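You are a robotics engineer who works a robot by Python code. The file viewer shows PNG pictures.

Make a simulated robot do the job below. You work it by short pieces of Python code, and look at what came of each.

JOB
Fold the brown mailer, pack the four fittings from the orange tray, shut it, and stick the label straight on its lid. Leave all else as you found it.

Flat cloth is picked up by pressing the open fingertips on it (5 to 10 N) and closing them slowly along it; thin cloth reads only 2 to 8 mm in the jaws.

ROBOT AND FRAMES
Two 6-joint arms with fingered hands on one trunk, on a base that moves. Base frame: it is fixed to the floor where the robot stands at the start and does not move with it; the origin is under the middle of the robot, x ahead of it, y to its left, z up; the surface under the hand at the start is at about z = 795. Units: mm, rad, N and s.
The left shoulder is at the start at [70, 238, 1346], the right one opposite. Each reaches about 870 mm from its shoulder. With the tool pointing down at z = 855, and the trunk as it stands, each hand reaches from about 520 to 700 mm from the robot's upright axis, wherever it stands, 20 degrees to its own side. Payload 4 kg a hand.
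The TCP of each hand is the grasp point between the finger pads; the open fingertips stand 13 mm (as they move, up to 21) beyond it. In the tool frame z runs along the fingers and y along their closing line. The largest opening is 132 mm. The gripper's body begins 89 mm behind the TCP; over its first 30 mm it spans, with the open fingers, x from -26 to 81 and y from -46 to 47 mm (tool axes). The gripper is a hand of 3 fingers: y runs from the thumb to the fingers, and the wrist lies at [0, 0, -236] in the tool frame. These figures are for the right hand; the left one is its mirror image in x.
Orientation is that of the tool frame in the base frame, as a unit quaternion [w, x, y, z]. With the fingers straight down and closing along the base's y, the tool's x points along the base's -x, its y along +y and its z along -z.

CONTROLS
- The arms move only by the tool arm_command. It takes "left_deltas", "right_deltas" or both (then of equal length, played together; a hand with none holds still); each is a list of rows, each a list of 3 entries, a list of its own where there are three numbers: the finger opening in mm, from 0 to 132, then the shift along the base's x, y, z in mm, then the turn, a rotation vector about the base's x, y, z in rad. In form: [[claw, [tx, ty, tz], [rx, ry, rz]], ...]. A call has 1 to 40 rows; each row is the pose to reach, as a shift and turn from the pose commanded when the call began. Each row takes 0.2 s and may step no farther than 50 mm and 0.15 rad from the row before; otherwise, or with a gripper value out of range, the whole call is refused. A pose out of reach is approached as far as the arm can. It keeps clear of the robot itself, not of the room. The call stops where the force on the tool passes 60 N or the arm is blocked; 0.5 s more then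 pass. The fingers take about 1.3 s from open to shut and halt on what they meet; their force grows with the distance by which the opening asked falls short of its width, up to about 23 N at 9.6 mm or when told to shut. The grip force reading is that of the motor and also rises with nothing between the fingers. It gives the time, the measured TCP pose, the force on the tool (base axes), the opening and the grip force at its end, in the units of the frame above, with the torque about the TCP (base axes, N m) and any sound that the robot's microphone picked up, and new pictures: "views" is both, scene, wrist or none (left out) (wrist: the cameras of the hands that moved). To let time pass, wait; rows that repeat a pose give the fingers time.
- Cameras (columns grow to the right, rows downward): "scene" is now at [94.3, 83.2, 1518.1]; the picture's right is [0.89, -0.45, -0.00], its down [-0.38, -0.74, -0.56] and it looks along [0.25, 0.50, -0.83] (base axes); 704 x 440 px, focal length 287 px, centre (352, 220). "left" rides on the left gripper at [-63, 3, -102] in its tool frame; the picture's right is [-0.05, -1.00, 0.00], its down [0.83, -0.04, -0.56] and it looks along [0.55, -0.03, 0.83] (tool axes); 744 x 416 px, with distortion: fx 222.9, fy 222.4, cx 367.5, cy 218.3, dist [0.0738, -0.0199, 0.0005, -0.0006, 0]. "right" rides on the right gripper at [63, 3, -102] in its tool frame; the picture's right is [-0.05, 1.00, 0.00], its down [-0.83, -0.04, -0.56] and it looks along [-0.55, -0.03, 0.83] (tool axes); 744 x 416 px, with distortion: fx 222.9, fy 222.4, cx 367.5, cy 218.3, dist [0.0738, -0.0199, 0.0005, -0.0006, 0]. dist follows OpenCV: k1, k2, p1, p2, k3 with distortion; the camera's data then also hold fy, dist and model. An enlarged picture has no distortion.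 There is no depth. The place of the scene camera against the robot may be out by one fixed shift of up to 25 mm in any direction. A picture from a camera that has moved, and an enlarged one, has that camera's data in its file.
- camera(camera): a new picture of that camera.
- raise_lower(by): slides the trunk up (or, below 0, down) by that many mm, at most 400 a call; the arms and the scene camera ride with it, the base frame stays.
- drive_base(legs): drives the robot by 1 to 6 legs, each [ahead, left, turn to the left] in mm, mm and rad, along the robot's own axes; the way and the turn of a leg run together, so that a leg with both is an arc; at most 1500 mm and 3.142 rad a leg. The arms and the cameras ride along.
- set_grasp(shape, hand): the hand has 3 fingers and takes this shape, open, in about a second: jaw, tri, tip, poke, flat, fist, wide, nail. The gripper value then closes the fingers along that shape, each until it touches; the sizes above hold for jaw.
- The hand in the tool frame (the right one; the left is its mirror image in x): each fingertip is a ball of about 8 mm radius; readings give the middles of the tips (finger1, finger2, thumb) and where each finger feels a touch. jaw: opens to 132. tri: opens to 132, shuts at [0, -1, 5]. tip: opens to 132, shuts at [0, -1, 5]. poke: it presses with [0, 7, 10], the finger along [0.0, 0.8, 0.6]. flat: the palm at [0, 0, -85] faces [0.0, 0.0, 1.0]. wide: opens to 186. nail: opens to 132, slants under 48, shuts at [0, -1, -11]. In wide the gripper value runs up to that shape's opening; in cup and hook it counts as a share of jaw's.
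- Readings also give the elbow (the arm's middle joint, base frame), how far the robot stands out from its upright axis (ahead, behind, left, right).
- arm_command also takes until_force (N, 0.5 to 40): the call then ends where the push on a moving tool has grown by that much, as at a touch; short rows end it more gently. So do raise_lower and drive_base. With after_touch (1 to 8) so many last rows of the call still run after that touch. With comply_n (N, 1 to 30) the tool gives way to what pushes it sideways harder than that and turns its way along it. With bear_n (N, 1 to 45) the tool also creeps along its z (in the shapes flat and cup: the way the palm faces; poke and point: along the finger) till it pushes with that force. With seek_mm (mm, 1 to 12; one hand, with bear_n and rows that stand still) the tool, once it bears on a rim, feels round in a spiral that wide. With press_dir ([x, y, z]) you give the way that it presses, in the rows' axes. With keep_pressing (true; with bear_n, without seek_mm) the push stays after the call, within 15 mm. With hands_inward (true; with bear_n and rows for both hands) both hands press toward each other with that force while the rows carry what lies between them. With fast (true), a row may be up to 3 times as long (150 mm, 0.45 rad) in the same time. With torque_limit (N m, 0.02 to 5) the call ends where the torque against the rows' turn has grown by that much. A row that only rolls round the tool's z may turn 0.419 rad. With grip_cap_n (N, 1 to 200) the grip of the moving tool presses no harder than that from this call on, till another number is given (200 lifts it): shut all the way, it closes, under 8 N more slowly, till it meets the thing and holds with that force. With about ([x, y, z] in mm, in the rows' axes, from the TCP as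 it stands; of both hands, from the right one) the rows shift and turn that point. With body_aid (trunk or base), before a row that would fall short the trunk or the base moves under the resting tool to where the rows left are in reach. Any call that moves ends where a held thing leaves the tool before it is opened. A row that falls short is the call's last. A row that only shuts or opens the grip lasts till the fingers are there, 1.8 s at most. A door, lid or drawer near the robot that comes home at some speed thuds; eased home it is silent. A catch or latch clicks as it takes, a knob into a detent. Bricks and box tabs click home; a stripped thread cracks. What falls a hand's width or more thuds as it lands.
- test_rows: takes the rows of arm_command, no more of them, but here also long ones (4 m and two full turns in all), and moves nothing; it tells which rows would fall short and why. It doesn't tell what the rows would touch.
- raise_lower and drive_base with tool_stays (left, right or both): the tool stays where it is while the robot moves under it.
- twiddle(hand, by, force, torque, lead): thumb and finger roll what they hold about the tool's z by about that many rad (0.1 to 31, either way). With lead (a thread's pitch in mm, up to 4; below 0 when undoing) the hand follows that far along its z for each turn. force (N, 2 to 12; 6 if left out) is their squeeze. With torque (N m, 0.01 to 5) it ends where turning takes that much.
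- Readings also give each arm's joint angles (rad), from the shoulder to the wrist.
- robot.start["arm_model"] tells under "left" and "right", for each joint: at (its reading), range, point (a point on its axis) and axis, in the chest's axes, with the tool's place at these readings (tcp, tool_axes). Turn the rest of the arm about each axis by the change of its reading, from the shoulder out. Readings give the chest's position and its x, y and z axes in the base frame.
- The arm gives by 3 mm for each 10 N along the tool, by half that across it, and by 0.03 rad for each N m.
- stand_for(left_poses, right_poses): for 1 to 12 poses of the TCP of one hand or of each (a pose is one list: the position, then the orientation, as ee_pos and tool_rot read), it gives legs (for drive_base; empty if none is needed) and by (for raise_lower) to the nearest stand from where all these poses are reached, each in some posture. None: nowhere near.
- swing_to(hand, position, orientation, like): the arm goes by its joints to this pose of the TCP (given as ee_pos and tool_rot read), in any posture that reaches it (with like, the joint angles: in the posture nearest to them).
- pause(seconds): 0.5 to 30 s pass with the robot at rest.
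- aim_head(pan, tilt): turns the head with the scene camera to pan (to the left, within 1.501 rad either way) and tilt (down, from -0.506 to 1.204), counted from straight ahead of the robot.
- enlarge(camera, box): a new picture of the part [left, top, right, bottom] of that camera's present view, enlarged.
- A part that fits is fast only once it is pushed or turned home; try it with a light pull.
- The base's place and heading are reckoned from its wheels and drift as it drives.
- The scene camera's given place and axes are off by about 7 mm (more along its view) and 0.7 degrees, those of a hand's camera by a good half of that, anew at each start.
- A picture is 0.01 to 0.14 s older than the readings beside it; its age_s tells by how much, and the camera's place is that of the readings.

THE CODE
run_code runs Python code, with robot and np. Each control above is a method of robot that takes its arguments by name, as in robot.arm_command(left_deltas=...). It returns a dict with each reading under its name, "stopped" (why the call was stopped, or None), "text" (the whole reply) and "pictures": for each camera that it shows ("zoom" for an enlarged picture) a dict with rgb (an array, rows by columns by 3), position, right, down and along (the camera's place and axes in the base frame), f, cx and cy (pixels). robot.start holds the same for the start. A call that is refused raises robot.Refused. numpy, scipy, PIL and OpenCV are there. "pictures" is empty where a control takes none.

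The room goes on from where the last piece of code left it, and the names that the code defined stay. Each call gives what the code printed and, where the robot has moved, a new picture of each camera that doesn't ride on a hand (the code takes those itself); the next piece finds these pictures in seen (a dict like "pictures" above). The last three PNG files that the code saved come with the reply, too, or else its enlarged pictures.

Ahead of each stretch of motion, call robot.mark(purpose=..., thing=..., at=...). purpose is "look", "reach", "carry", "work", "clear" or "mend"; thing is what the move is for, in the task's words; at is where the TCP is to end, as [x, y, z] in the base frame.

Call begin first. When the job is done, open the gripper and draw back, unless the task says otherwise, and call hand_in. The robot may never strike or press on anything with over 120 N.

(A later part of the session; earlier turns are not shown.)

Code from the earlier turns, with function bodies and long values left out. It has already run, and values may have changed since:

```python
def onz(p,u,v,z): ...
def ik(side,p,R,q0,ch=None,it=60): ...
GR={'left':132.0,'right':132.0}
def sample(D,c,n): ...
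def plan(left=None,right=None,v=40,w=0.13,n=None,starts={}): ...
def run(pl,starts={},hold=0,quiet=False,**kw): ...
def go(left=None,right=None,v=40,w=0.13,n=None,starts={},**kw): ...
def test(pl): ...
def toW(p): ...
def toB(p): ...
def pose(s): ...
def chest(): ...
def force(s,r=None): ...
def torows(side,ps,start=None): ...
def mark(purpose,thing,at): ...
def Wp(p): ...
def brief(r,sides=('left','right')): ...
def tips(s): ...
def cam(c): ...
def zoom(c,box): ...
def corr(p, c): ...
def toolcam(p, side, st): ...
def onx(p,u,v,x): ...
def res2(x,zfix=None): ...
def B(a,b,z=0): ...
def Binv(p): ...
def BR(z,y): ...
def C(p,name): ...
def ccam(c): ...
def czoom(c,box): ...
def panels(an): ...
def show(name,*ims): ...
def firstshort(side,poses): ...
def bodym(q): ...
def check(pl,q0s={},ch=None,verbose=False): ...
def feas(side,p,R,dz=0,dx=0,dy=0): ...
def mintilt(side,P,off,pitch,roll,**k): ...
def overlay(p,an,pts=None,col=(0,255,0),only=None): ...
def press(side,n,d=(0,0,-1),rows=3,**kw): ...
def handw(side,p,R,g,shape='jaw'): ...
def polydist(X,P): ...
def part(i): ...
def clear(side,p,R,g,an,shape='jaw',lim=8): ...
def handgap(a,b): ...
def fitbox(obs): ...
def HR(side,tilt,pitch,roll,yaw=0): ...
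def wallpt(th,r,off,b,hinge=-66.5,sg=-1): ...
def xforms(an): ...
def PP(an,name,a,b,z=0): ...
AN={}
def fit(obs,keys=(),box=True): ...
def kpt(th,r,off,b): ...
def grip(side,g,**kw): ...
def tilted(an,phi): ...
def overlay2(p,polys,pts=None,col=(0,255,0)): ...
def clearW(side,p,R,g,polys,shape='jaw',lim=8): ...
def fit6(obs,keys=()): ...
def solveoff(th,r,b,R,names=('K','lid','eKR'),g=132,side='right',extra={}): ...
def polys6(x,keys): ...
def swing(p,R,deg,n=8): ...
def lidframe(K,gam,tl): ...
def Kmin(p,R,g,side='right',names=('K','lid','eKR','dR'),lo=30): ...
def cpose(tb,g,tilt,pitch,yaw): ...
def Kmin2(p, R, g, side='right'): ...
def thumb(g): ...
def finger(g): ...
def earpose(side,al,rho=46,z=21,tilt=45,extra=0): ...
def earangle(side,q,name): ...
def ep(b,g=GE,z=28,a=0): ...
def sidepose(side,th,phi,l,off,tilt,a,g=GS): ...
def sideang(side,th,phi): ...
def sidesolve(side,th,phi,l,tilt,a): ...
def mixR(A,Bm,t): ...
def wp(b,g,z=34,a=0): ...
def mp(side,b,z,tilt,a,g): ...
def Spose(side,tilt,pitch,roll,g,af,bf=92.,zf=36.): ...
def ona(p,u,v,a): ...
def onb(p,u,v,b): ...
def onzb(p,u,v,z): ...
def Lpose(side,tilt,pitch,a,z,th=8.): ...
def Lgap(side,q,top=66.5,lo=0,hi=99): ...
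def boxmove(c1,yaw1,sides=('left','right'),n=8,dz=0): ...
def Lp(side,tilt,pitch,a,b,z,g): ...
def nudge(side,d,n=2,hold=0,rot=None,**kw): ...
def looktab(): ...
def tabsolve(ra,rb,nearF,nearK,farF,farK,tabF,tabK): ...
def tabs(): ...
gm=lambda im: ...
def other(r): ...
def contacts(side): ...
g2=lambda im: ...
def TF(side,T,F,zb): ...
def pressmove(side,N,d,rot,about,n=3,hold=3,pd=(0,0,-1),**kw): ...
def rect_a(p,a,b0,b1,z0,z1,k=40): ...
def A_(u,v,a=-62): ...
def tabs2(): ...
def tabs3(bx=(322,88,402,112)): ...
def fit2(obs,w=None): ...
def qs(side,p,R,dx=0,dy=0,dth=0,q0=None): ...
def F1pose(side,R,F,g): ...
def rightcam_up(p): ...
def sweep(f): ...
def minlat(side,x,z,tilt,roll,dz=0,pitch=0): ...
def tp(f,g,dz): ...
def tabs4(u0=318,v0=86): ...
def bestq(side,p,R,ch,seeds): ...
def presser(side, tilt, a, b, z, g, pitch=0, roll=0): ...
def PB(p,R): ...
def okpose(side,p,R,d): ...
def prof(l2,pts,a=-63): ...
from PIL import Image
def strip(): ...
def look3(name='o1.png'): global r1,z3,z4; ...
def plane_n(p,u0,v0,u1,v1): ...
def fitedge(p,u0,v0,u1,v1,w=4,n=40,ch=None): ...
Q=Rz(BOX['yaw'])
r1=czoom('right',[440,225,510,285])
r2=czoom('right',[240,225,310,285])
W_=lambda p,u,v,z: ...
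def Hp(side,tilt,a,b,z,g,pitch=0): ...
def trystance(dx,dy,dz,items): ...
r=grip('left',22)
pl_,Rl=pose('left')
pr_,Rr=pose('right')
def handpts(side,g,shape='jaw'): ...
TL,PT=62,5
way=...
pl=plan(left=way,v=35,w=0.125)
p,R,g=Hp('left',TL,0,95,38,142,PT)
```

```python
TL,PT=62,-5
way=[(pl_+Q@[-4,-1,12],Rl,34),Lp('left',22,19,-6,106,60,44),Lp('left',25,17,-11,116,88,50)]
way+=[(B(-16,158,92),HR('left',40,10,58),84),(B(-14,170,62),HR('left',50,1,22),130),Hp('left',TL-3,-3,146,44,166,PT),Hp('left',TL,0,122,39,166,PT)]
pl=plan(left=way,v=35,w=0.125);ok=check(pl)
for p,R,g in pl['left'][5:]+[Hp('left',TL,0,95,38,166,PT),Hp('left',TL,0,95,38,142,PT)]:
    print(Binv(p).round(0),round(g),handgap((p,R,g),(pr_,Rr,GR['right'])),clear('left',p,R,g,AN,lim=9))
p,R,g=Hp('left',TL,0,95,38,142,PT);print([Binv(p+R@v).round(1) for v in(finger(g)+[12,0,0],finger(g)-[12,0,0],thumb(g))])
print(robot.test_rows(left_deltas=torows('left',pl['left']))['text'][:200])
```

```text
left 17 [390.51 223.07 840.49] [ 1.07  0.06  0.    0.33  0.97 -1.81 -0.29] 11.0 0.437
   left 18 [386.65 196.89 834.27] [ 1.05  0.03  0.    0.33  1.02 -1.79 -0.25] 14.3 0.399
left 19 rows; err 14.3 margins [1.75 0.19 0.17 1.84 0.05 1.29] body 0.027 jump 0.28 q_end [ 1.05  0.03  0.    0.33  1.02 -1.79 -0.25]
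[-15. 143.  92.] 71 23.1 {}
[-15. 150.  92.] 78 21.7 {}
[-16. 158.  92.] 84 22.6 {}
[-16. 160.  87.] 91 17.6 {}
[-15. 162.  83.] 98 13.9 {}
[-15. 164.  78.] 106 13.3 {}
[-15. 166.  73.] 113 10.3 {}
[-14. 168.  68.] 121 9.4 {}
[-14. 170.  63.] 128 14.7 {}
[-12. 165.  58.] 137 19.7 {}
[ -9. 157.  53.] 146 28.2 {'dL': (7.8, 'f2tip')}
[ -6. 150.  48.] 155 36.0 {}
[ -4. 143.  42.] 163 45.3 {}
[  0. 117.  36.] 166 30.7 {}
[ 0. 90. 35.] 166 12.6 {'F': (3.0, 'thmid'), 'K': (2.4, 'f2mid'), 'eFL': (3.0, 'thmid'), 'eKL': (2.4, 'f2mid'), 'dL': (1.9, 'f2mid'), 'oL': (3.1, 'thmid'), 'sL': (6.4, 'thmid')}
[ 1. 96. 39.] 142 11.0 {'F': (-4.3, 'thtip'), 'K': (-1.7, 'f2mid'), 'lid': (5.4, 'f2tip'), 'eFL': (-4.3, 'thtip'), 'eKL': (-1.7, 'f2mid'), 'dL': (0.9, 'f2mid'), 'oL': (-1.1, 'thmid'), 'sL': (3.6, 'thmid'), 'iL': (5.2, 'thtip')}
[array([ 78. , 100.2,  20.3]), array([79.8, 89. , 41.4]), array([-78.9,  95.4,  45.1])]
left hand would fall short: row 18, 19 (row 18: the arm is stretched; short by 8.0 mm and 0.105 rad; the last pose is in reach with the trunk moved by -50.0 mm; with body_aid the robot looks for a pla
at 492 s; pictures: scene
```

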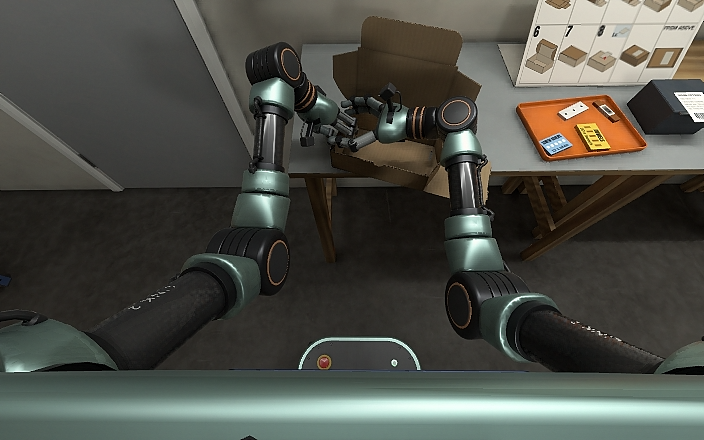

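```python
def Hp(side,tilt,a,b,z,g,pitch=0,yaw=0):
    s=1 if side=='left' else -1
    R=HR(side,tilt,pitch,0,yaw);m=(finger(g)+thumb(g))/2
    return (B(a,s*b,z)-R@m,R,g)
q0=np.array([1.,0.04,0,0.6,1.06,-1.74,-0.37])
AN2=dict(AN);AN2.update(F=88,K=88)
for tl in(52,56,60):
  for pt in(0,-3):
    for yw in(0,3,-3):
        out=[]
        for b_,z_,g in((125,42,166),(95,36,166),(95,36,142)):
            P=Hp('left',tl,0,b_,z_,g,pt,yw);q,e,mg,_=ik('left',P[0],P[1],q0);out.append((round(float(e),1),round(float(q[3]),2),clear('left',*P,AN if g>150 else AN2,lim=9).get('dL',[9])[0]))
        p,R,g=P
        print(tl,pt,yw,out,[Binv(p+R@v).round(0).tolist() for v in(finger(g)-[12,0,0],thumb(g))])
```

```text
52 0 0 [(0.0, 0.6, 7.9), (0.0, 0.68, -8.6), (0.0, 0.68, -8.2)] [[79.0, 87.0, 45.0], [-79.0, 95.0, 36.0]]
52 0 3 [(0.0, 0.72, 9), (0.0, 0.78, -6.1), (0.0, 0.78, -5.9)] [[80.0, 91.0, 45.0], [-79.0, 91.0, 36.0]]
52 0 -3 [(0.0, 0.44, 4.8), (0.0, 0.55, -9.6), (0.0, 0.54, -10.4)] [[79.0, 83.0, 45.0], [-79.0, 100.0, 36.0]]
52 -3 0 [(0.0, 0.48, 9), (0.0, 0.58, -5.6), (0.0, 0.58, -5.6)] [[80.0, 87.0, 41.0], [-79.0, 95.0, 40.0]]
52 -3 3 [(0.0, 0.63, 9), (0.0, 0.7, -3.1), (0.0, 0.7, -3.1)] [[80.0, 91.0, 41.0], [-79.0, 91.0, 40.0]]
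52 -3 -3 [(1.7, 0.24, 7.7), (0.0, 0.4, -8.3), (0.0, 0.38, -7.8)] [[79.0, 83.0, 41.0], [-79.0, 99.0, 40.0]]
56 0 0 [(0.0, 0.48, 9), (0.0, 0.59, -6.0), (0.0, 0.58, -5.4)] [[79.0, 88.0, 46.0], [-79.0, 95.0, 36.0]]
56 0 3 [(0.0, 0.63, 9), (0.0, 0.71, -3.5), (0.0, 0.71, -3.1)] [[80.0, 92.0, 46.0], [-79.0, 91.0, 36.0]]
56 0 -3 [(2.1, 0.26, 7.0), (0.0, 0.4, -8.0), (0.0, 0.38, -7.3)] [[79.0, 84.0, 46.0], [-79.0, 100.0, 36.0]]
56 -3 0 [(0.0, 0.27, 9), (0.0, 0.47, -2.7), (0.0, 0.46, -2.3)] [[80.0, 88.0, 42.0], [-79.0, 95.0, 40.0]]
56 -3 3 [(0.0, 0.53, 9), (0.0, 0.63, -0.4), (0.0, 0.63, -0.2)] [[80.0, 92.0, 42.0], [-79.0, 91.0, 40.0]]
56 -3 -3 [(9.8, 0.04, 9), (2.4, 0.26, -5.3), (3.1, 0.24, -4.6)] [[79.0, 84.0, 42.0], [-79.0, 100.0, 40.0]]
60 0 0 [(0.2, 0.19, 9), (0.0, 0.46, -3.3), (0.0, 0.45, -2.6)] [[79.0, 89.0, 46.0], [-79.0, 95.0, 36.0]]
60 0 3 [(0.0, 0.53, 9), (0.0, 0.63, -0.9), (0.0, 0.62, -0.7)] [[79.0, 93.0, 46.0], [-79.0, 91.0, 36.0]]
60 0 -3 [(11.3, 0.03, 8.9), (3.4, 0.24, -5.5), (8.9, 0.03, -4.6)] [[79.0, 84.0, 46.0], [-79.0, 100.0, 36.0]]
60 -3 0 [(8.7, 0.03, 9), (0.0, 0.26, -0.1), (0.2, 0.19, 0.4)] [[80.0, 89.0, 42.0], [-79.0, 95.0, 40.0]]
60 -3 3 [(0.0, 0.4, 9), (0.0, 0.54, 2.2), (0.0, 0.53, 2.5)] [[80.0, 93.0, 42.0], [-79.0, 91.0, 40.0]]
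60 -3 -3 [(16.7, 0.03, 9), (10.2, 0.04, -2.2), (11.2, 0.03, -1.5)] [[79.0, 84.0, 42.0], [-79.0, 100.0, 40.0]]
at 492 s; pictures: none, as the robot has not moved
```

```python
TL,PT,YW=59,-3,3
way=[(pl_+Q@[-4,-1,12],Rl,34),Lp('left',22,19,-6,106,60,44),Lp('left',25,17,-11,116,88,50)]
way+=[(B(-16,158,92),HR('left',40,10,58),84),(B(-14,170,62),HR('left',49,2,22,2),130),Hp('left',TL-3,-3,146,44,166,PT+1,YW),Hp('left',TL,0,120,38,166,PT,YW)]
pl=plan(left=way,v=35,w=0.125);ok=check(pl)
print(min(handgap(P,(pr_,Rr,GR['right'])) for P in pl['left']),[clear('left',*P,AN,lim=5) for P in pl['left']])
t=robot.test_rows(left_deltas=torows('left',pl['left']))['text'];print(t[:100])
if ok and t.startswith('every'):
    mark('reach','front and back walls of the mailer',pl['left'][-1][0])
    r=run(pl);other(r)
    l=ccam('left');rr=ccam('right');show('o1.png',g2(l['rgb']),g2(rr['rgb']));z3=czoom('right',[295,255,365,295]);show('o2.png',g2(z3['rgb']))
```

```text
left 19 rows; err 0.0 margins [1.75 0.19 0.41 1.86 0.05 1.29] body 0.028 jump 0.11 q_end [ 1.    0.03  0.    0.44  1.01 -1.75 -0.2 ]
10.3 [{}, {}, {}, {}, {}, {}, {}, {}, {}, {}, {}, {}, {}, {}, {}, {}, {}, {}, {}]
every row is in reach
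left fingertips at the last pose, as now bent (base frame): [[365.0, 671.0, 83
t 496.2 stopped: None
  left [387.7 197.5 833. ] F [ 0.1 -1.3  1. ] M [ 0.02 -0.02 -0.03] w 166.5 gf 0.1
  right [376.2 186.  878.2] F [-0.9  0.6 13. ] M [-0.17 -0.57  0.  ] w 78.4 gf 0.1
  > right_touch: [-, [-17.3, 47.2, 3.7], -]
[]
at 496 s; pictures: scene, o1.png, o2.png
```

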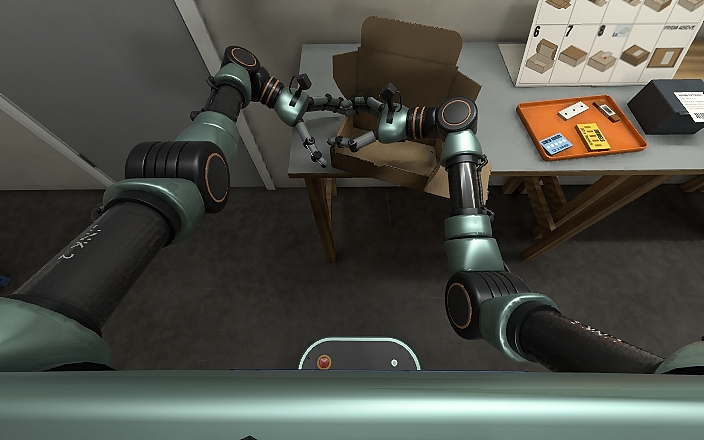

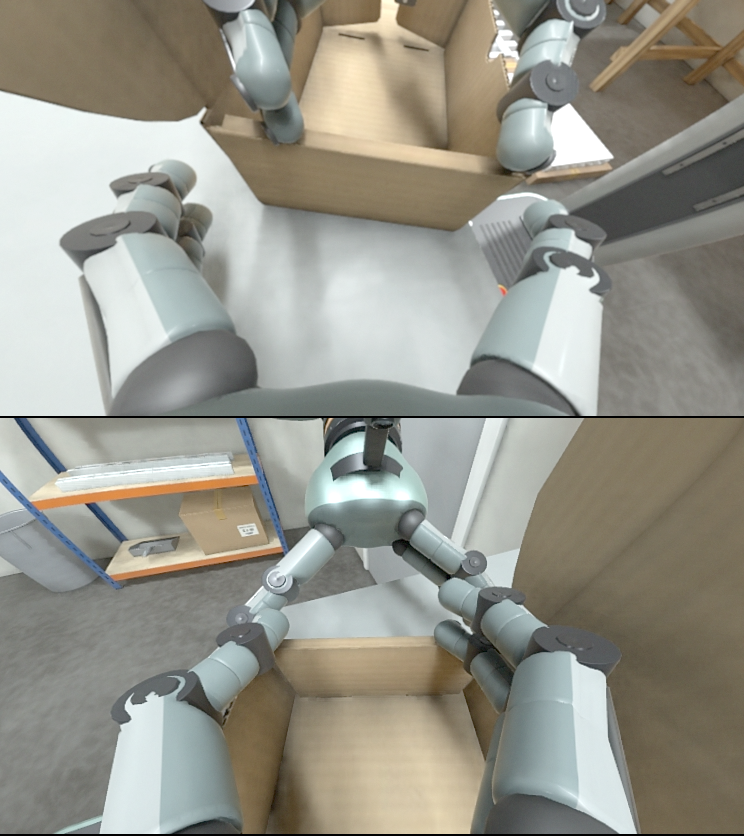

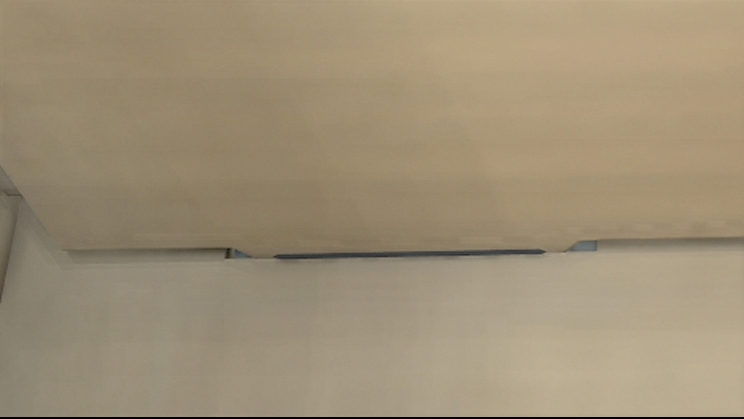

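```python
lz=czoom('left',[180,90,560,260]);Image.fromarray(g2(lz['rgb'])).save('o1.png')
for u,v in((263,204),(458,231)): print(Binv(onz(l,u,v,795.5)).round(1))
for u,v in((202,123),(527,178)): print(onb(l,u,v,112).round(1))
print([Binv(t).round(1) for t in tips('left')])
```

```text
[ 71.7 105.9  -2.5]
[-66.2 108.7  -2.5]
[ 68.5 112.   71.4]
[-62.9 112.   65.8]
[array([ 92. , 121.5,  43.9]), array([ 89.9, 133.3,  22.5]), array([-90.5, 118.6,  43.2])]
at 496 s; pictures: o1.png
```

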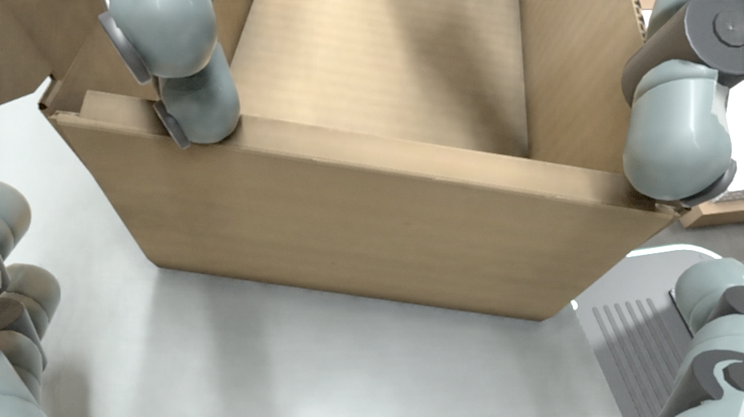

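```python
def leans():
    global r1,r2,z3
    r1=czoom('right',[435,225,505,285]);r2=czoom('right',[240,225,310,285]);z3=czoom('right',[295,255,365,295])
    show('o1.png',g2(r1['rgb']),g2(r2['rgb']),g2(z3['rgb']))
P=Hp('left',TL,1.2,95,37,166,PT,YW);P2=Hp('left',TL,1.2,95,37,149,PT,YW)
mark('reach','front and back walls of the mailer',P2[0])
r=go(left=[P,P2],v=14,grip_cap_n=15,hold=1);other(r);contacts('left');leans()
print([Binv(t).round(1) for t in tips('left')])
```

```text
left 3 rows; err 0.0 margins [1.99 0.39 0.45 1.86 0.25 2.83] body 0.326 jump 0.06 q_end [ 0.94 -0.01  0.    0.56  1.   -1.75 -0.14]
t 497.6 stopped: None
  left [381.  173.2 833.9] F [-0.4  2.4  0. ] M [-0.01  0.04 -0.04] w 153.7 gf 5.6
  right [376.3 185.7 878.2] F [-0.9 -0.1 13.1] M [-0.14 -0.56 -0.02] w 78.7 gf 0.1
  > left_touch: [[-12.9, 74.2, -14.8], -, [-2.4, -68.4, -24.6]]
  > right_touch: [-, [-16.0, 46.4, 6.0], -]
[]
[[-12.9, 74.2, -14.8], None, [-2.4, -68.4, -24.6]]
[ 76.2 102.3  50.6] n [-0.62  0.64  0.46] 17.3
[-66.9 109.1  54.3] n [0.54 0.7  0.47] 27.1
[array([86.9, 91.2, 42.7]), array([ 83.5, 104.1,  21.9]), array([-81.6,  90.2,  41.6])]
at 498 s; pictures: scene, o1.png
```

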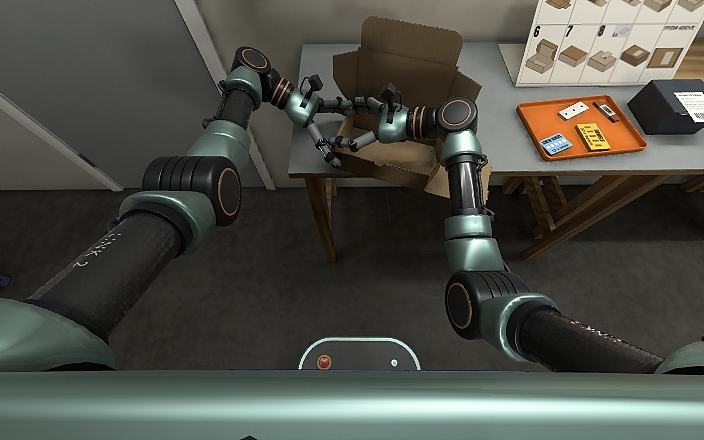

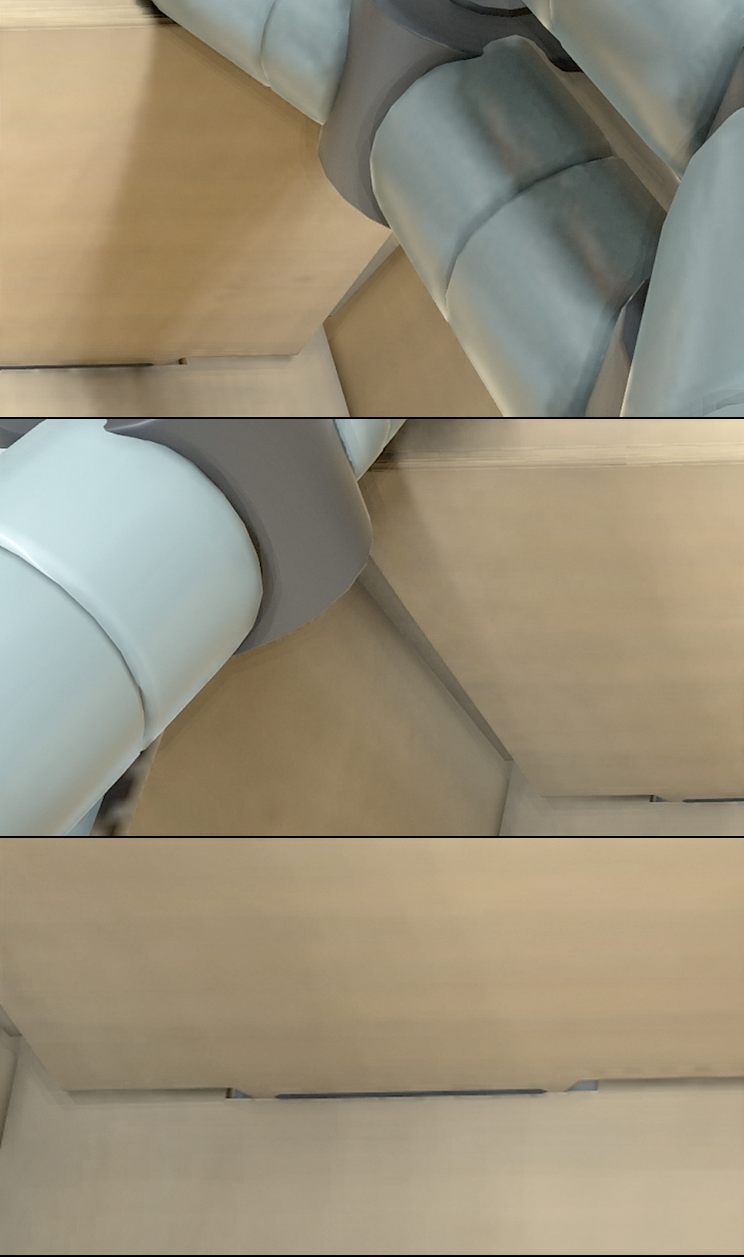

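```python
P=Hp('left',TL,0.8,103,42,152,PT,YW);P2=Hp('left',TL,0.8,103,42,142,PT,YW)
mark('work','front and back walls of the mailer',P2[0])
r=go(left=[P,P2],n=3,grip_cap_n=15,hold=2);other(r);contacts('left');leans()
print([Binv(t).round(1) for t in tips('left')])
```

```text
left 3 rows; err 0.0 margins [2.01 0.4  0.52 1.85 0.24 2.87] body 0.343 jump 0.03 q_end [ 0.95  0.01  0.    0.55  1.01 -1.77 -0.13]
t 499.1 stopped: None
  left [384.3 185.3 841.2] F [-0.2  1.3 -0.4] M [-0.02 -0.01  0.07] w 135.0 gf 2.7
  right [376.3 185.9 877.8] F [-1.3  0.9 14.3] M [-0.18 -0.62 -0.04] w 78.0 gf 0.0
  > left_mean force: [0.22, 0.9, 0.07]
  > left_touch: [[-11.7, 69.7, -0.8], [9.5, 69.9, 7.5], [-2.0, -65.3, -14.5]]
  > right_mean force: [-1.43, -0.01, 12.86]
  > right_touch: [-, [-16.5, 47.7, 4.3], -]
[]
[[-11.7, 69.7, -0.8], [9.5, 69.9, 7.5], [-2.0, -65.3, -14.5]]
[ 71.5 103.9  50.7] n [-0.84  0.46  0.27] 8.9
[ 70.5 107.6  28.2] n [-0.79 -0.61  0.06] 7.5
[-64.2 112.7  55.2] n [0.53 0.7  0.48] 21.8
[array([79. , 99.7, 48.2]), array([ 76.4, 112.1,  27.8]), array([-75.7,  97.4,  44.6])]
at 499 s; pictures: scene, o1.png
```

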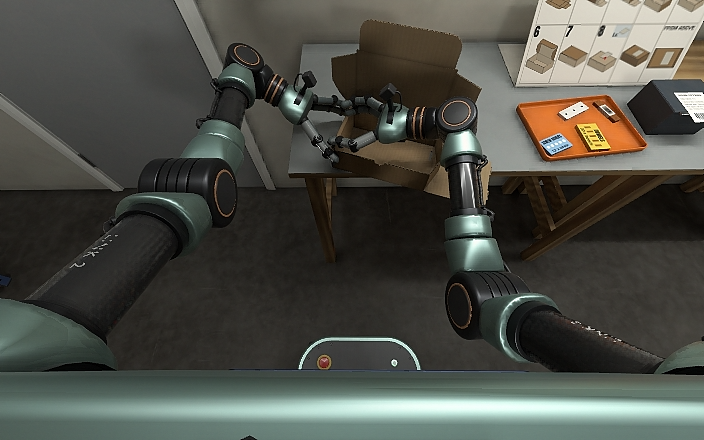

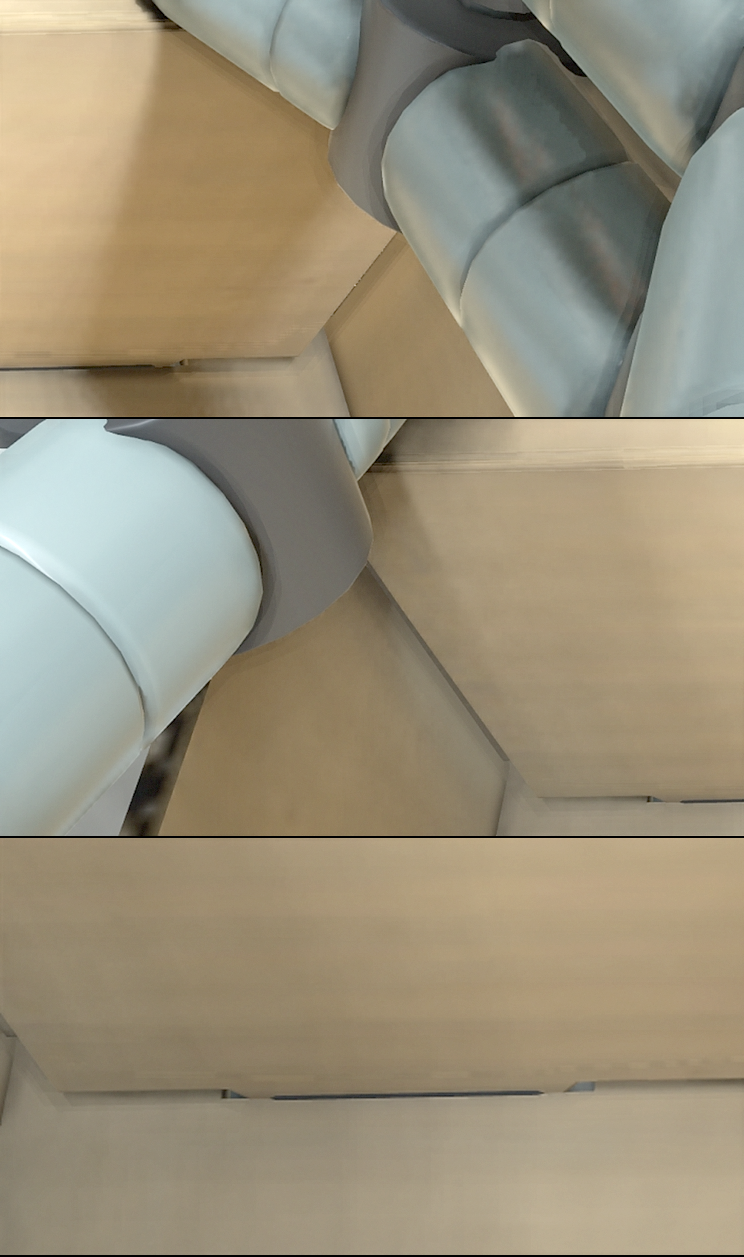

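```python
mark('work','left side wall tabs',pose('right')[0]-[0,0,2])
r=press('right',32,rows=6,keep_pressing=True);other(r);contacts('right');leans()
lz=czoom('left',[180,120,560,290]);Image.fromarray(g2(lz['rgb'])).save('o2.png')
```

```text
t 500.8 stopped: None
  left [383.4 184.8 840.6] F [ 3.9  1.3 -0.9] M [-0.01  0.02  0.08] w 137.0 gf 0.0
  right [375.8 187.5 876.1] F [-4.5  1.1 31.1] M [-0.45 -1.39  0.03] w 78.1 gf 0.0
  > left_mean force: [2.76, 1.4, -1.01]
  > left_touch: [[-13.3, 74.1, -0.7], [9.9, 71.2, 6.6], -]
  > right_mean force: [-2.48, -0.47, 25.43]
  > right_touch: [-, [-16.4, 48.0, 6.3], -]
  > heard: click, click
['heard: click, click']
[None, [-16.4, 48.0, 6.3], None]
[ 41.6 105.1  63.8] n [ 0.31 -0.02 -0.95] 5.4
at 501 s; pictures: scene, o1.png, o2.png
```

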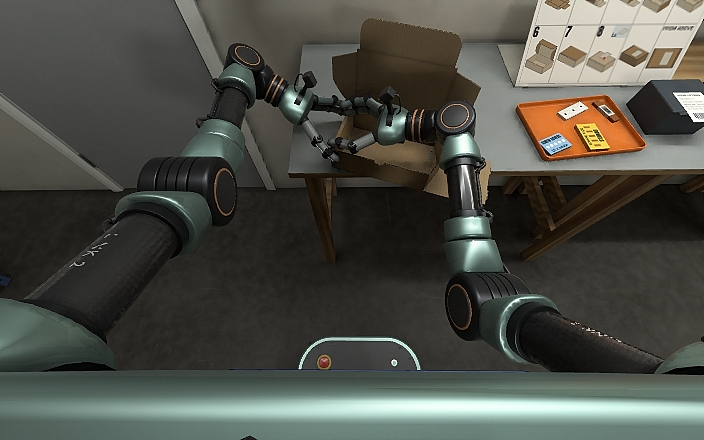

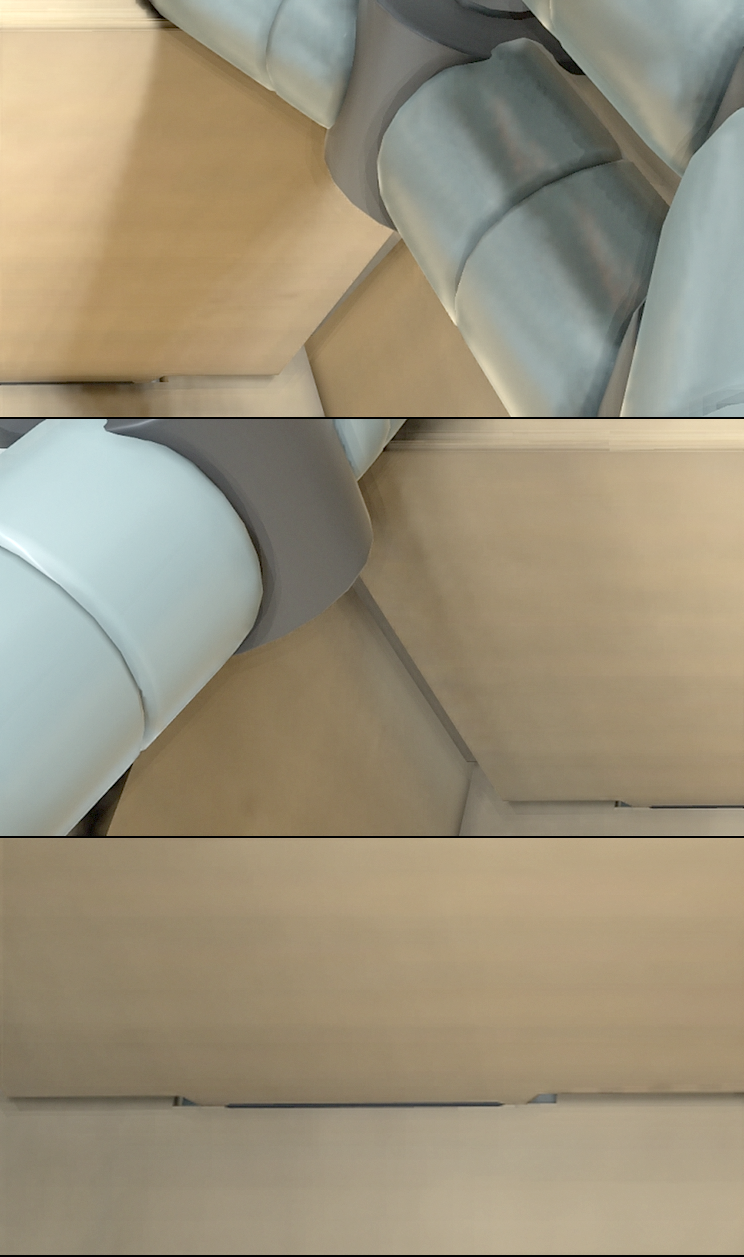

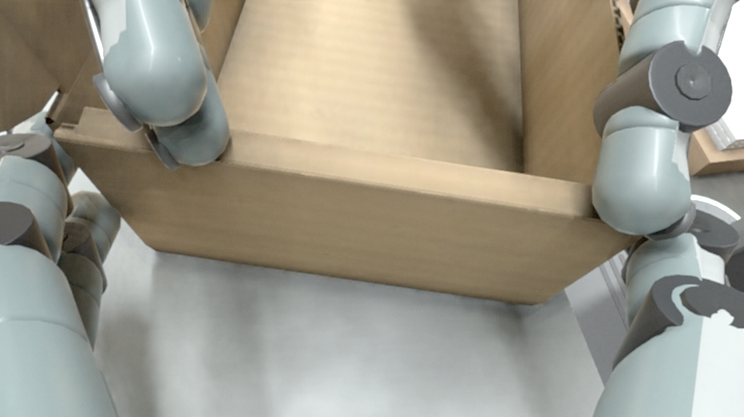

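```python
r=press('right',42,rows=10);other(r)
za=czoom('right',[290,255,360,295])
r=press('right',2,rows=7);other(r);contacts('right')
zb=czoom('right',[290,255,360,295]);show('o1.png',g2(za['rgb']),g2(zb['rgb']))
```

```text
t 503.0 stopped: None
  left [382.6 184.8 841.5] F [ 4.8  0.2 -1.8] M [0.06 0.1  0.08] w 136.9 gf 0.7
  right [377.1 188.2 874.7] F [-5.5  0.2 41.1] M [-0.52 -1.7  -0.03] w 78.5 gf 0.0
  > left_mean force: [3.94, 1.03, -1.33]
  > left_touch: [[-12.8, 74.9, -2.2], [9.8, 72.0, 5.9], -]
  > right_mean force: [-4.86, -0.49, 39.84]
  > right_touch: [-, [-16.1, 47.4, 5.8], [-7.9, -49.2, 4.8]]
[]
t 504.9 stopped: None
  left [385.6 184.3 840.7] F [ 0.2 -0.2  1.7] M [-0.   -0.02  0.07] w 136.8 gf 0.4
  right [375.3 187.  879.9] F [1.2 1.5 3.1] M [-0.06 -0.17  0.04] w 78.9 gf 0.1
  > left_mean force: [0.2, 0.44, 0.27]
  > left_touch: [[-13.3, 71.5, -0.5], -, [-1.5, -69.9, -7.1]]
  > right_mean force: [-1.93, 0.51, 12.96]
  > right_touch: [-, [-16.5, 47.3, 5.6], -]
[]
[None, [-16.5, 47.3, 5.6], None]
[ 39.6 103.7  65.1] n [-0.22 -0.13 -0.97] 3.5
at 505 s; pictures: scene, o1.png
```

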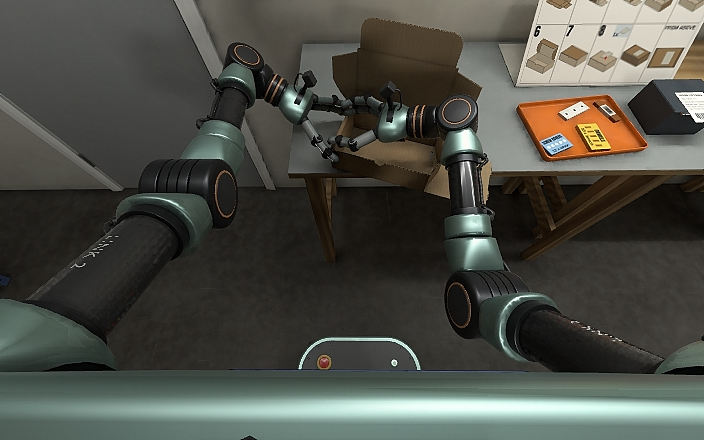

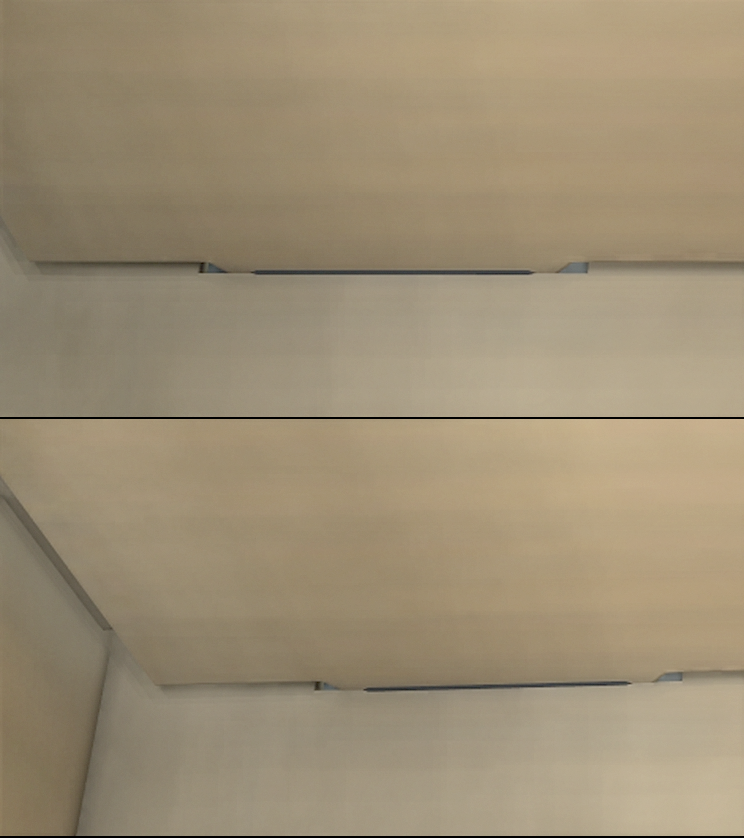

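```python
mark('clear','left side wall',pose('right')[0]+[0,0,10])
r=nudge('right',[0,-2,10],n=2);other(r)
zb=czoom('right',[290,255,360,295]);zc=czoom('right',[400,260,470,300]);lz=czoom('left',[180,120,560,290]);show('o1.png',g2(zb['rgb']),g2(zc['rgb']),g2(lz['rgb']))
```

```text
right 0 [375.03 186.01 884.9 ] [ 0.4  -0.19  0.    1.45  0.99 -1.37  0.37] 0.0 -0.01
   right 1 [374.75 185.05 889.9 ] [ 0.41 -0.19  0.    1.47  0.99 -1.37  0.38] 0.0 -0.009
right 2 rows; err 0.0 margins [1.56 0.21 1.05 1.87 0.63 2.62] body -0.01 jump 0.01 q_end [ 0.41 -0.19  0.    1.47  0.99 -1.37  0.38]
t 505.8 stopped: None
  left [385.9 184.2 840.4] F [ 0.  -0.3 -0.2] M [-0.03  0.01  0.01] w 136.8 gf 0.2
  right [375.1 184.  887.3] F [-0.6 -0.7 -0.7] M [ 0.01 -0.02 -0.02] w 78.7 gf 0.1
  > left_touch: [[-12.7, 71.8, -0.2], -, [-1.7, -69.4, -7.5]]
[]
at 506 s; pictures: scene, o1.png
```

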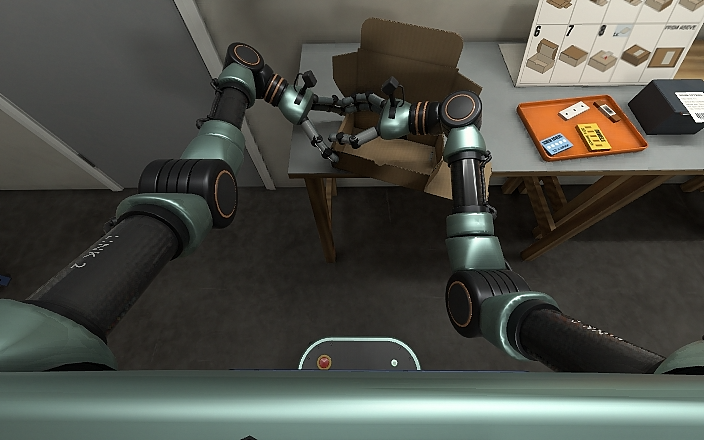

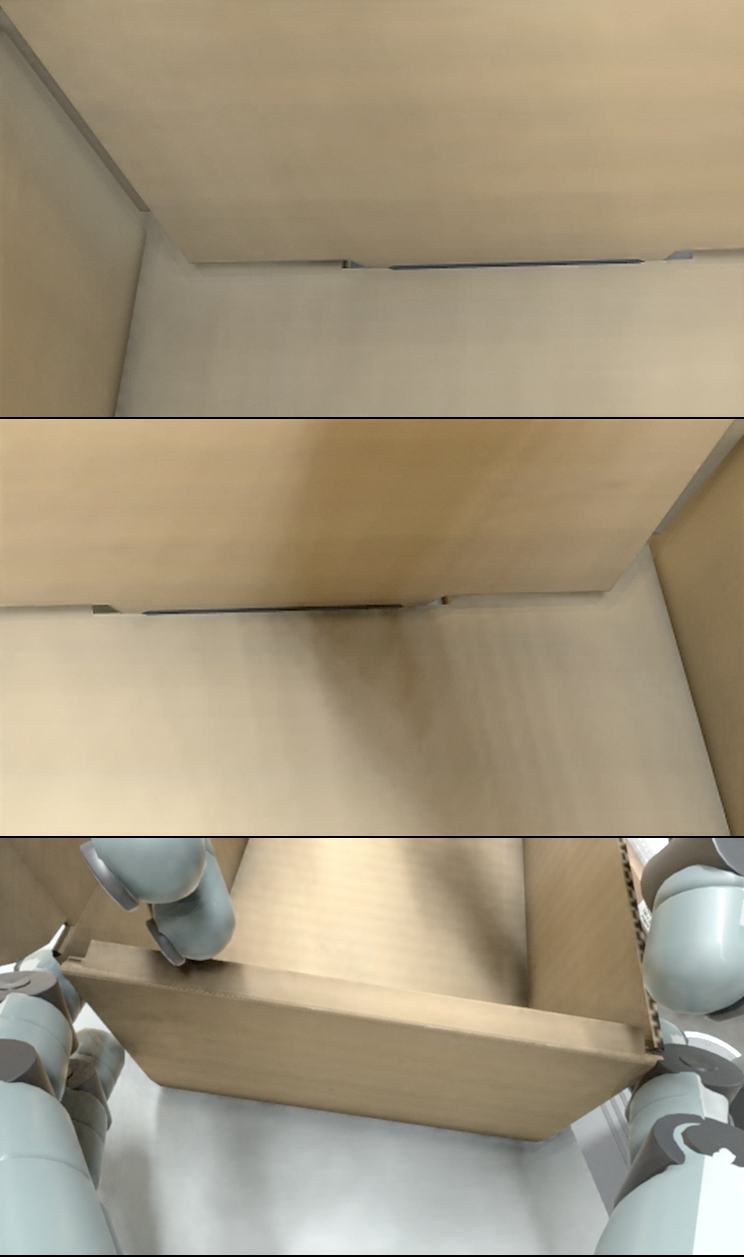

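```python
e1=czoom('left',[195,155,275,200]);e2=czoom('left',[470,195,550,240]);show('o1.png',g2(e1['rgb']),g2(e2['rgb']));print(Binv(e1['position']))
```

```text
[  6.63 162.99 148.35]
at 506 s; pictures: o1.png
```

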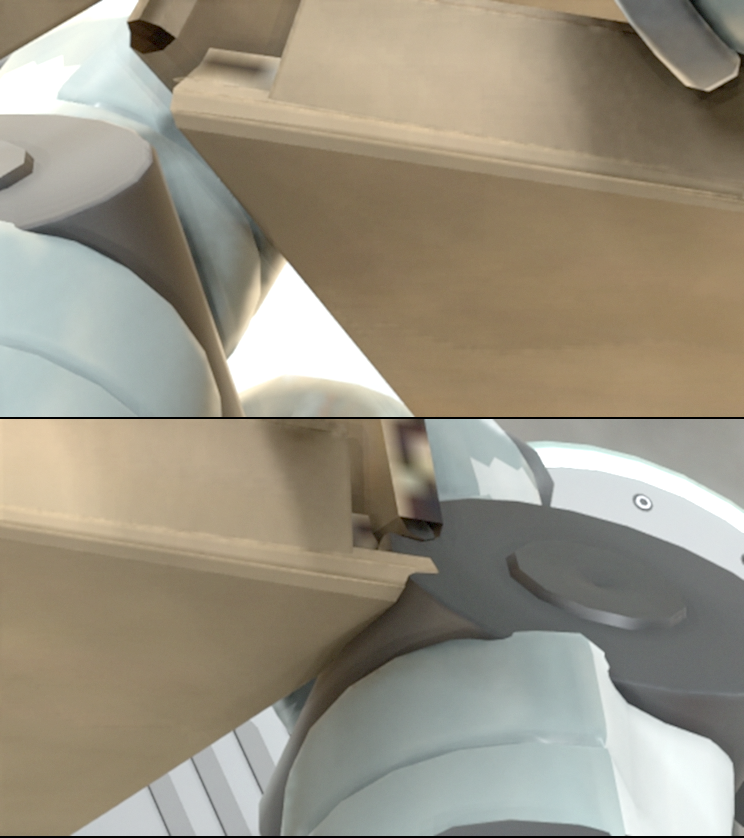

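```python
La,ea=fitedge(e1,272,95,298,8,w=3);Lb,eb=fitedge(e2,352,126,350,25,w=3);print(La,ea,Lb,eb)
na,nb=plane_n(e1,*La),plane_n(e2,*Lb);d=np.cross(na,nb);d/=np.linalg.norm(d);d=Q.T@d;d*=-np.sign(d[1]);print('strip dir (inward)',d.round(3),np.degrees(np.arcsin(d[2])).round(1))
La,ea=fitedge(e1,262,235,400,400,w=3);Lb,eb=fitedge(e2,260,297,90,403,w=3);print(ea,eb)
na,nb=plane_n(e1,*La),plane_n(e2,*Lb);d=np.cross(na,nb);d/=np.linalg.norm(d);d=Q.T@d;d*=np.sign(d[2]);print('outer wall up',d.round(3),np.degrees(np.arcsin(d[1])).round(1))
```

```text
(np.float64(269.09493416864984), np.float64(94.13181940672295), np.float64(297.46394809122063), np.float64(7.839800578985477)) 0.19973511383200204 (np.float64(352.36620047329575), np.float64(125.9927485054793), np.float64(348.78842306174835), np.float64(25.023991622539636)) 0.12376490486474873
strip dir (inward) [-0.02 -0.98  0.18] 10.4
0.048033819924493515 0.08273127613377973
outer wall up [-0.  0.  1.] 0.1
at 506 s; pictures: none, as the robot has not moved
```

```python
def stripslope():
    global e1,e2
    e1=czoom('left',[195,155,275,200]);e2=czoom('left',[470,195,550,240])
print([Binv(t).round(1) for t in tips('right')])
F=Binv(tips('right')[1])
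mark('work','left side wall tabs',pose('right')[0]+Q@[-8,101-F[1],-10])
r=nudge('right',[-6,101-F[1],-5],n=1)
r=press('right',35,rows=8,keep_pressing=True);other(r);contacts('right');print([Binv(t).round(1) for t in tips('right')])
stripslope();zb=czoom('right',[300,255,370,295]);show('o1.png',g2(e1['rgb']),g2(e2['rgb']),g2(zb['rgb']))
```

```text
[array([ 39.7, 108.3,  99.2]), array([ 39.5, 101.2,  75.8]), array([-54.5, 106.4,  87.2])]
   right 0 [369.29 185.55 882.3 ] [ 0.39 -0.19  0.    1.49  0.98 -1.38  0.39] 0.0 -0.022
right 1 rows; err 0.0 margins [1.54 0.21 1.03 1.88 0.63 2.61] body -0.022 jump 0.01 q_end [ 0.39 -0.19  0.    1.49  0.98 -1.38  0.39]
Traceback (most recent call last):
  File "code335", line 7, in <module>
    r=nudge('right',[-6,101-F[1],-5],n=1)
  File "code167", line 3, in nudge
    return go(**{side:[(p+Rz(BOX['yaw'])@np.array(d,float),Rn,GR[side])]},n=n,hold=hold,**kw)
  File "code9", line 67, in go
    if not check(pl): raise Exception('IK')
                      ^^^^^^^^^^^^^^^^^^^^^
Exception: IK
at 506 s; pictures: none, as the robot has not moved
```

```python
r=press('right',35,rows=8,keep_pressing=True);other(r);contacts('right');print([Binv(t).round(1) for t in tips('right')])
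stripslope();zb=czoom('right',[300,255,370,295]);show('o1.png',g2(e1['rgb']),g2(e2['rgb']),g2(zb['rgb']))
```

```text
t 507.9 stopped: None
  left [382.7 184.2 840.9] F [ 3.6 -0.6 -0.2] M [ 0.06  0.07 -0.03] w 138.3 gf 0.6
  right [376.2 184.4 875.5] F [-4.1 -0.1 32.9] M [-0.39 -1.51 -0.02] w 77.6 gf 0.1
  > left_mean force: [2.18, 0.4, -0.54]
  > left_touch: [[-12.4, 73.3, -0.7], [10.1, 71.3, 5.6], [-2.7, -65.0, -16.2]]
  > right_mean force: [-1.56, -0.37, 20.05]
  > right_touch: [-, [-16.8, 47.3, 7.8], -]
[]
[None, [-16.8, 47.3, 7.8], None]
[ 42.3 103.6  62.7] n [ 0.32  0.15 -0.94] 6.2
[array([ 39.8, 108.4,  90.8]), array([ 40.3, 102.7,  68.5]), array([-53.3, 107.4,  72.2])]
at 508 s; pictures: scene, o1.png
```

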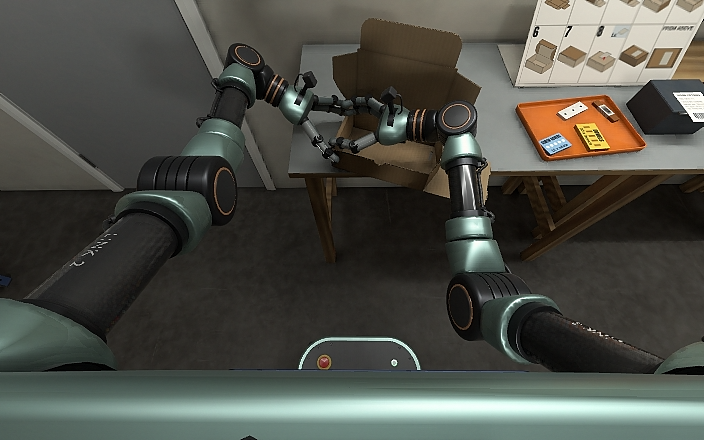

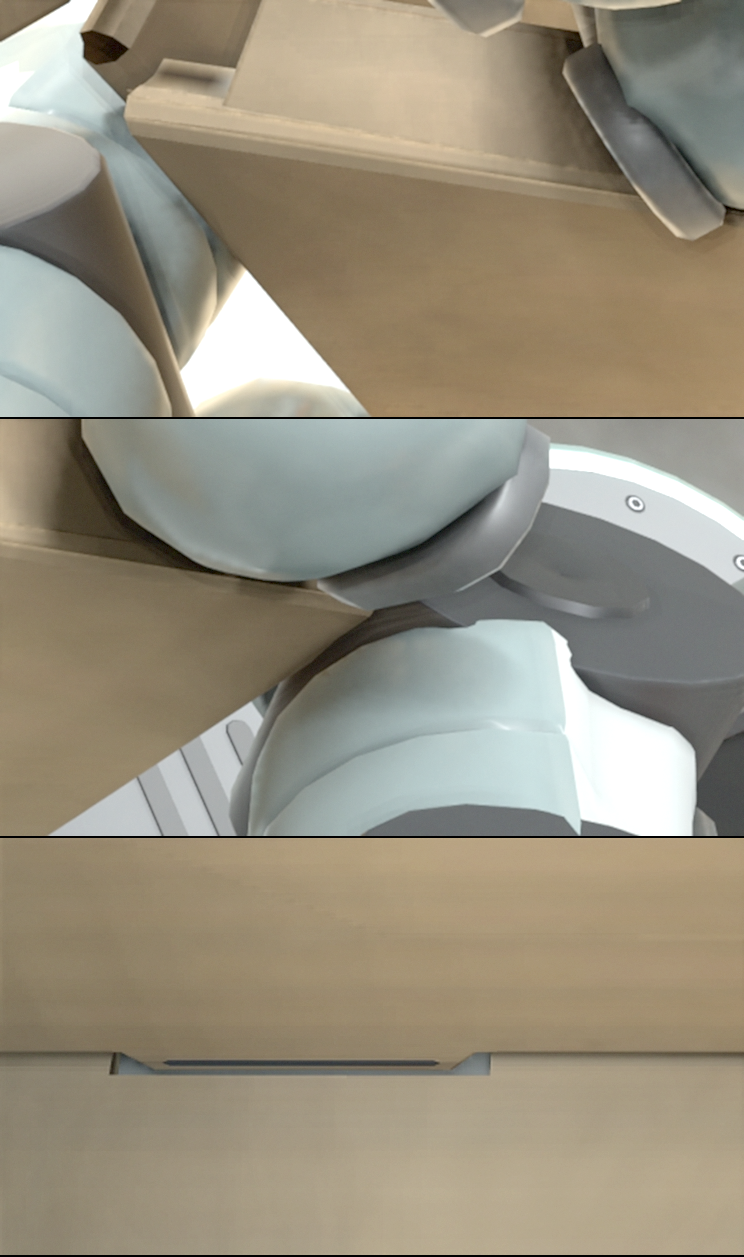

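```python
La,ea=fitedge(e1,225,98,259,12,w=3);d=np.cross(plane_n(e1,*La),Q@np.array([1.,-0.02,0]));d=Q.T@d/np.linalg.norm(d);d*=-np.sign(d[1]);print(La,ea,'slope',np.degrees(np.arcsin(d[2])).round(1))
La,ea=fitedge(e1,222,242,355,400,w=3);d=np.cross(plane_n(e1,*La),Q@np.array([1.,0,0]));d=Q.T@d/np.linalg.norm(d);d*=np.sign(d[2]);print(ea,'lean',np.degrees(np.arcsin(d[1])).round(1))
zt=czoom('right',[305,268,355,290]);zu=czoom('right',[395,268,455,292]);show('o1.png',g2(zt['rgb']),g2(zu['rgb']));print(Binv(zt['position']))
```

```text
(np.float64(224.54443708060478), np.float64(97.81989372954143), np.float64(256.90753648921816), np.float64(11.172746984109512)) 0.1377068832030801 slope 7.4
0.046546356269684175 lean -0.3
[ -9.06  22.01 163.45]
at 508 s; pictures: o1.png
```

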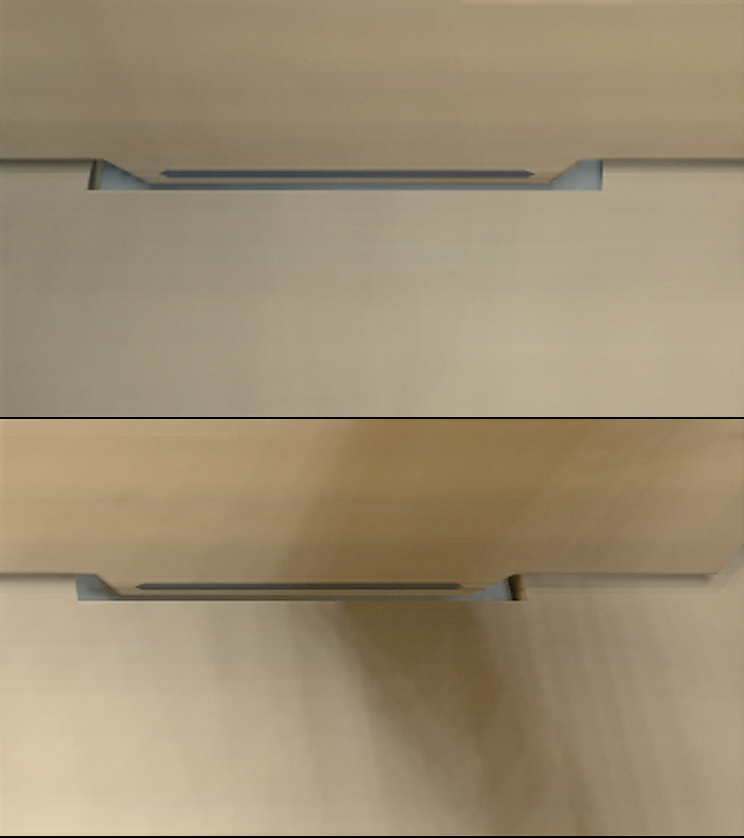

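```python
def depth(p,cap,slot,zt=-0.5):
    S=[onzb(p,u,v,zt) for u,v in slot];t=(S[1]-S[0])/np.linalg.norm(S[1]-S[0]);m=(S[0]+S[1])/2
    f=lambda z:(sum(onzb(p,u,v,z) for u,v in cap)/2-m)@t
    z=zt-f(zt)/(f(zt+1)-f(zt));c=sum(onzb(p,u,v,z) for u,v in cap)/2
    return round(z-zt,2),round(c[1]-m[1],2),np.linalg.norm(S[1]-S[0]).round(1)
print(depth(zt,[(160,174),(536,174)],[(88,190),(603,190)]),depth(zu,[(135,167),(463,167)],[(78,181),(526,181)]))
```

```text
(np.float64(-0.18), np.float64(1.03), np.float64(28.3)) (np.float64(-0.2), np.float64(1.03), np.float64(28.2))
at 508 s; pictures: none, as the robot has not moved
```

```python
s1=czoom('scene',[400,110,520,210]);Image.fromarray(g2(s1['rgb'])).save('o1.png')
```

```text
[(0, 0, 50, 70, -15), (15, 0, 49, 66, -15), (30, 0, 48, 62, -14), (45, 0, 47, 57, -12), (60, 0, 46, 52, -8), (75, 0, 46, 47, -4), (90, 0, 46, 42, 0), (91, 22, 46, 37, 0), (92, 45, 46, 33, 0), (92, 68, 46, 30, 0), (91, 90, 46, 28, 0), (90, 105, 46, 26, 0), (90, 120, 46, 27, 0)]
at 508 s; pictures: o1.png
```

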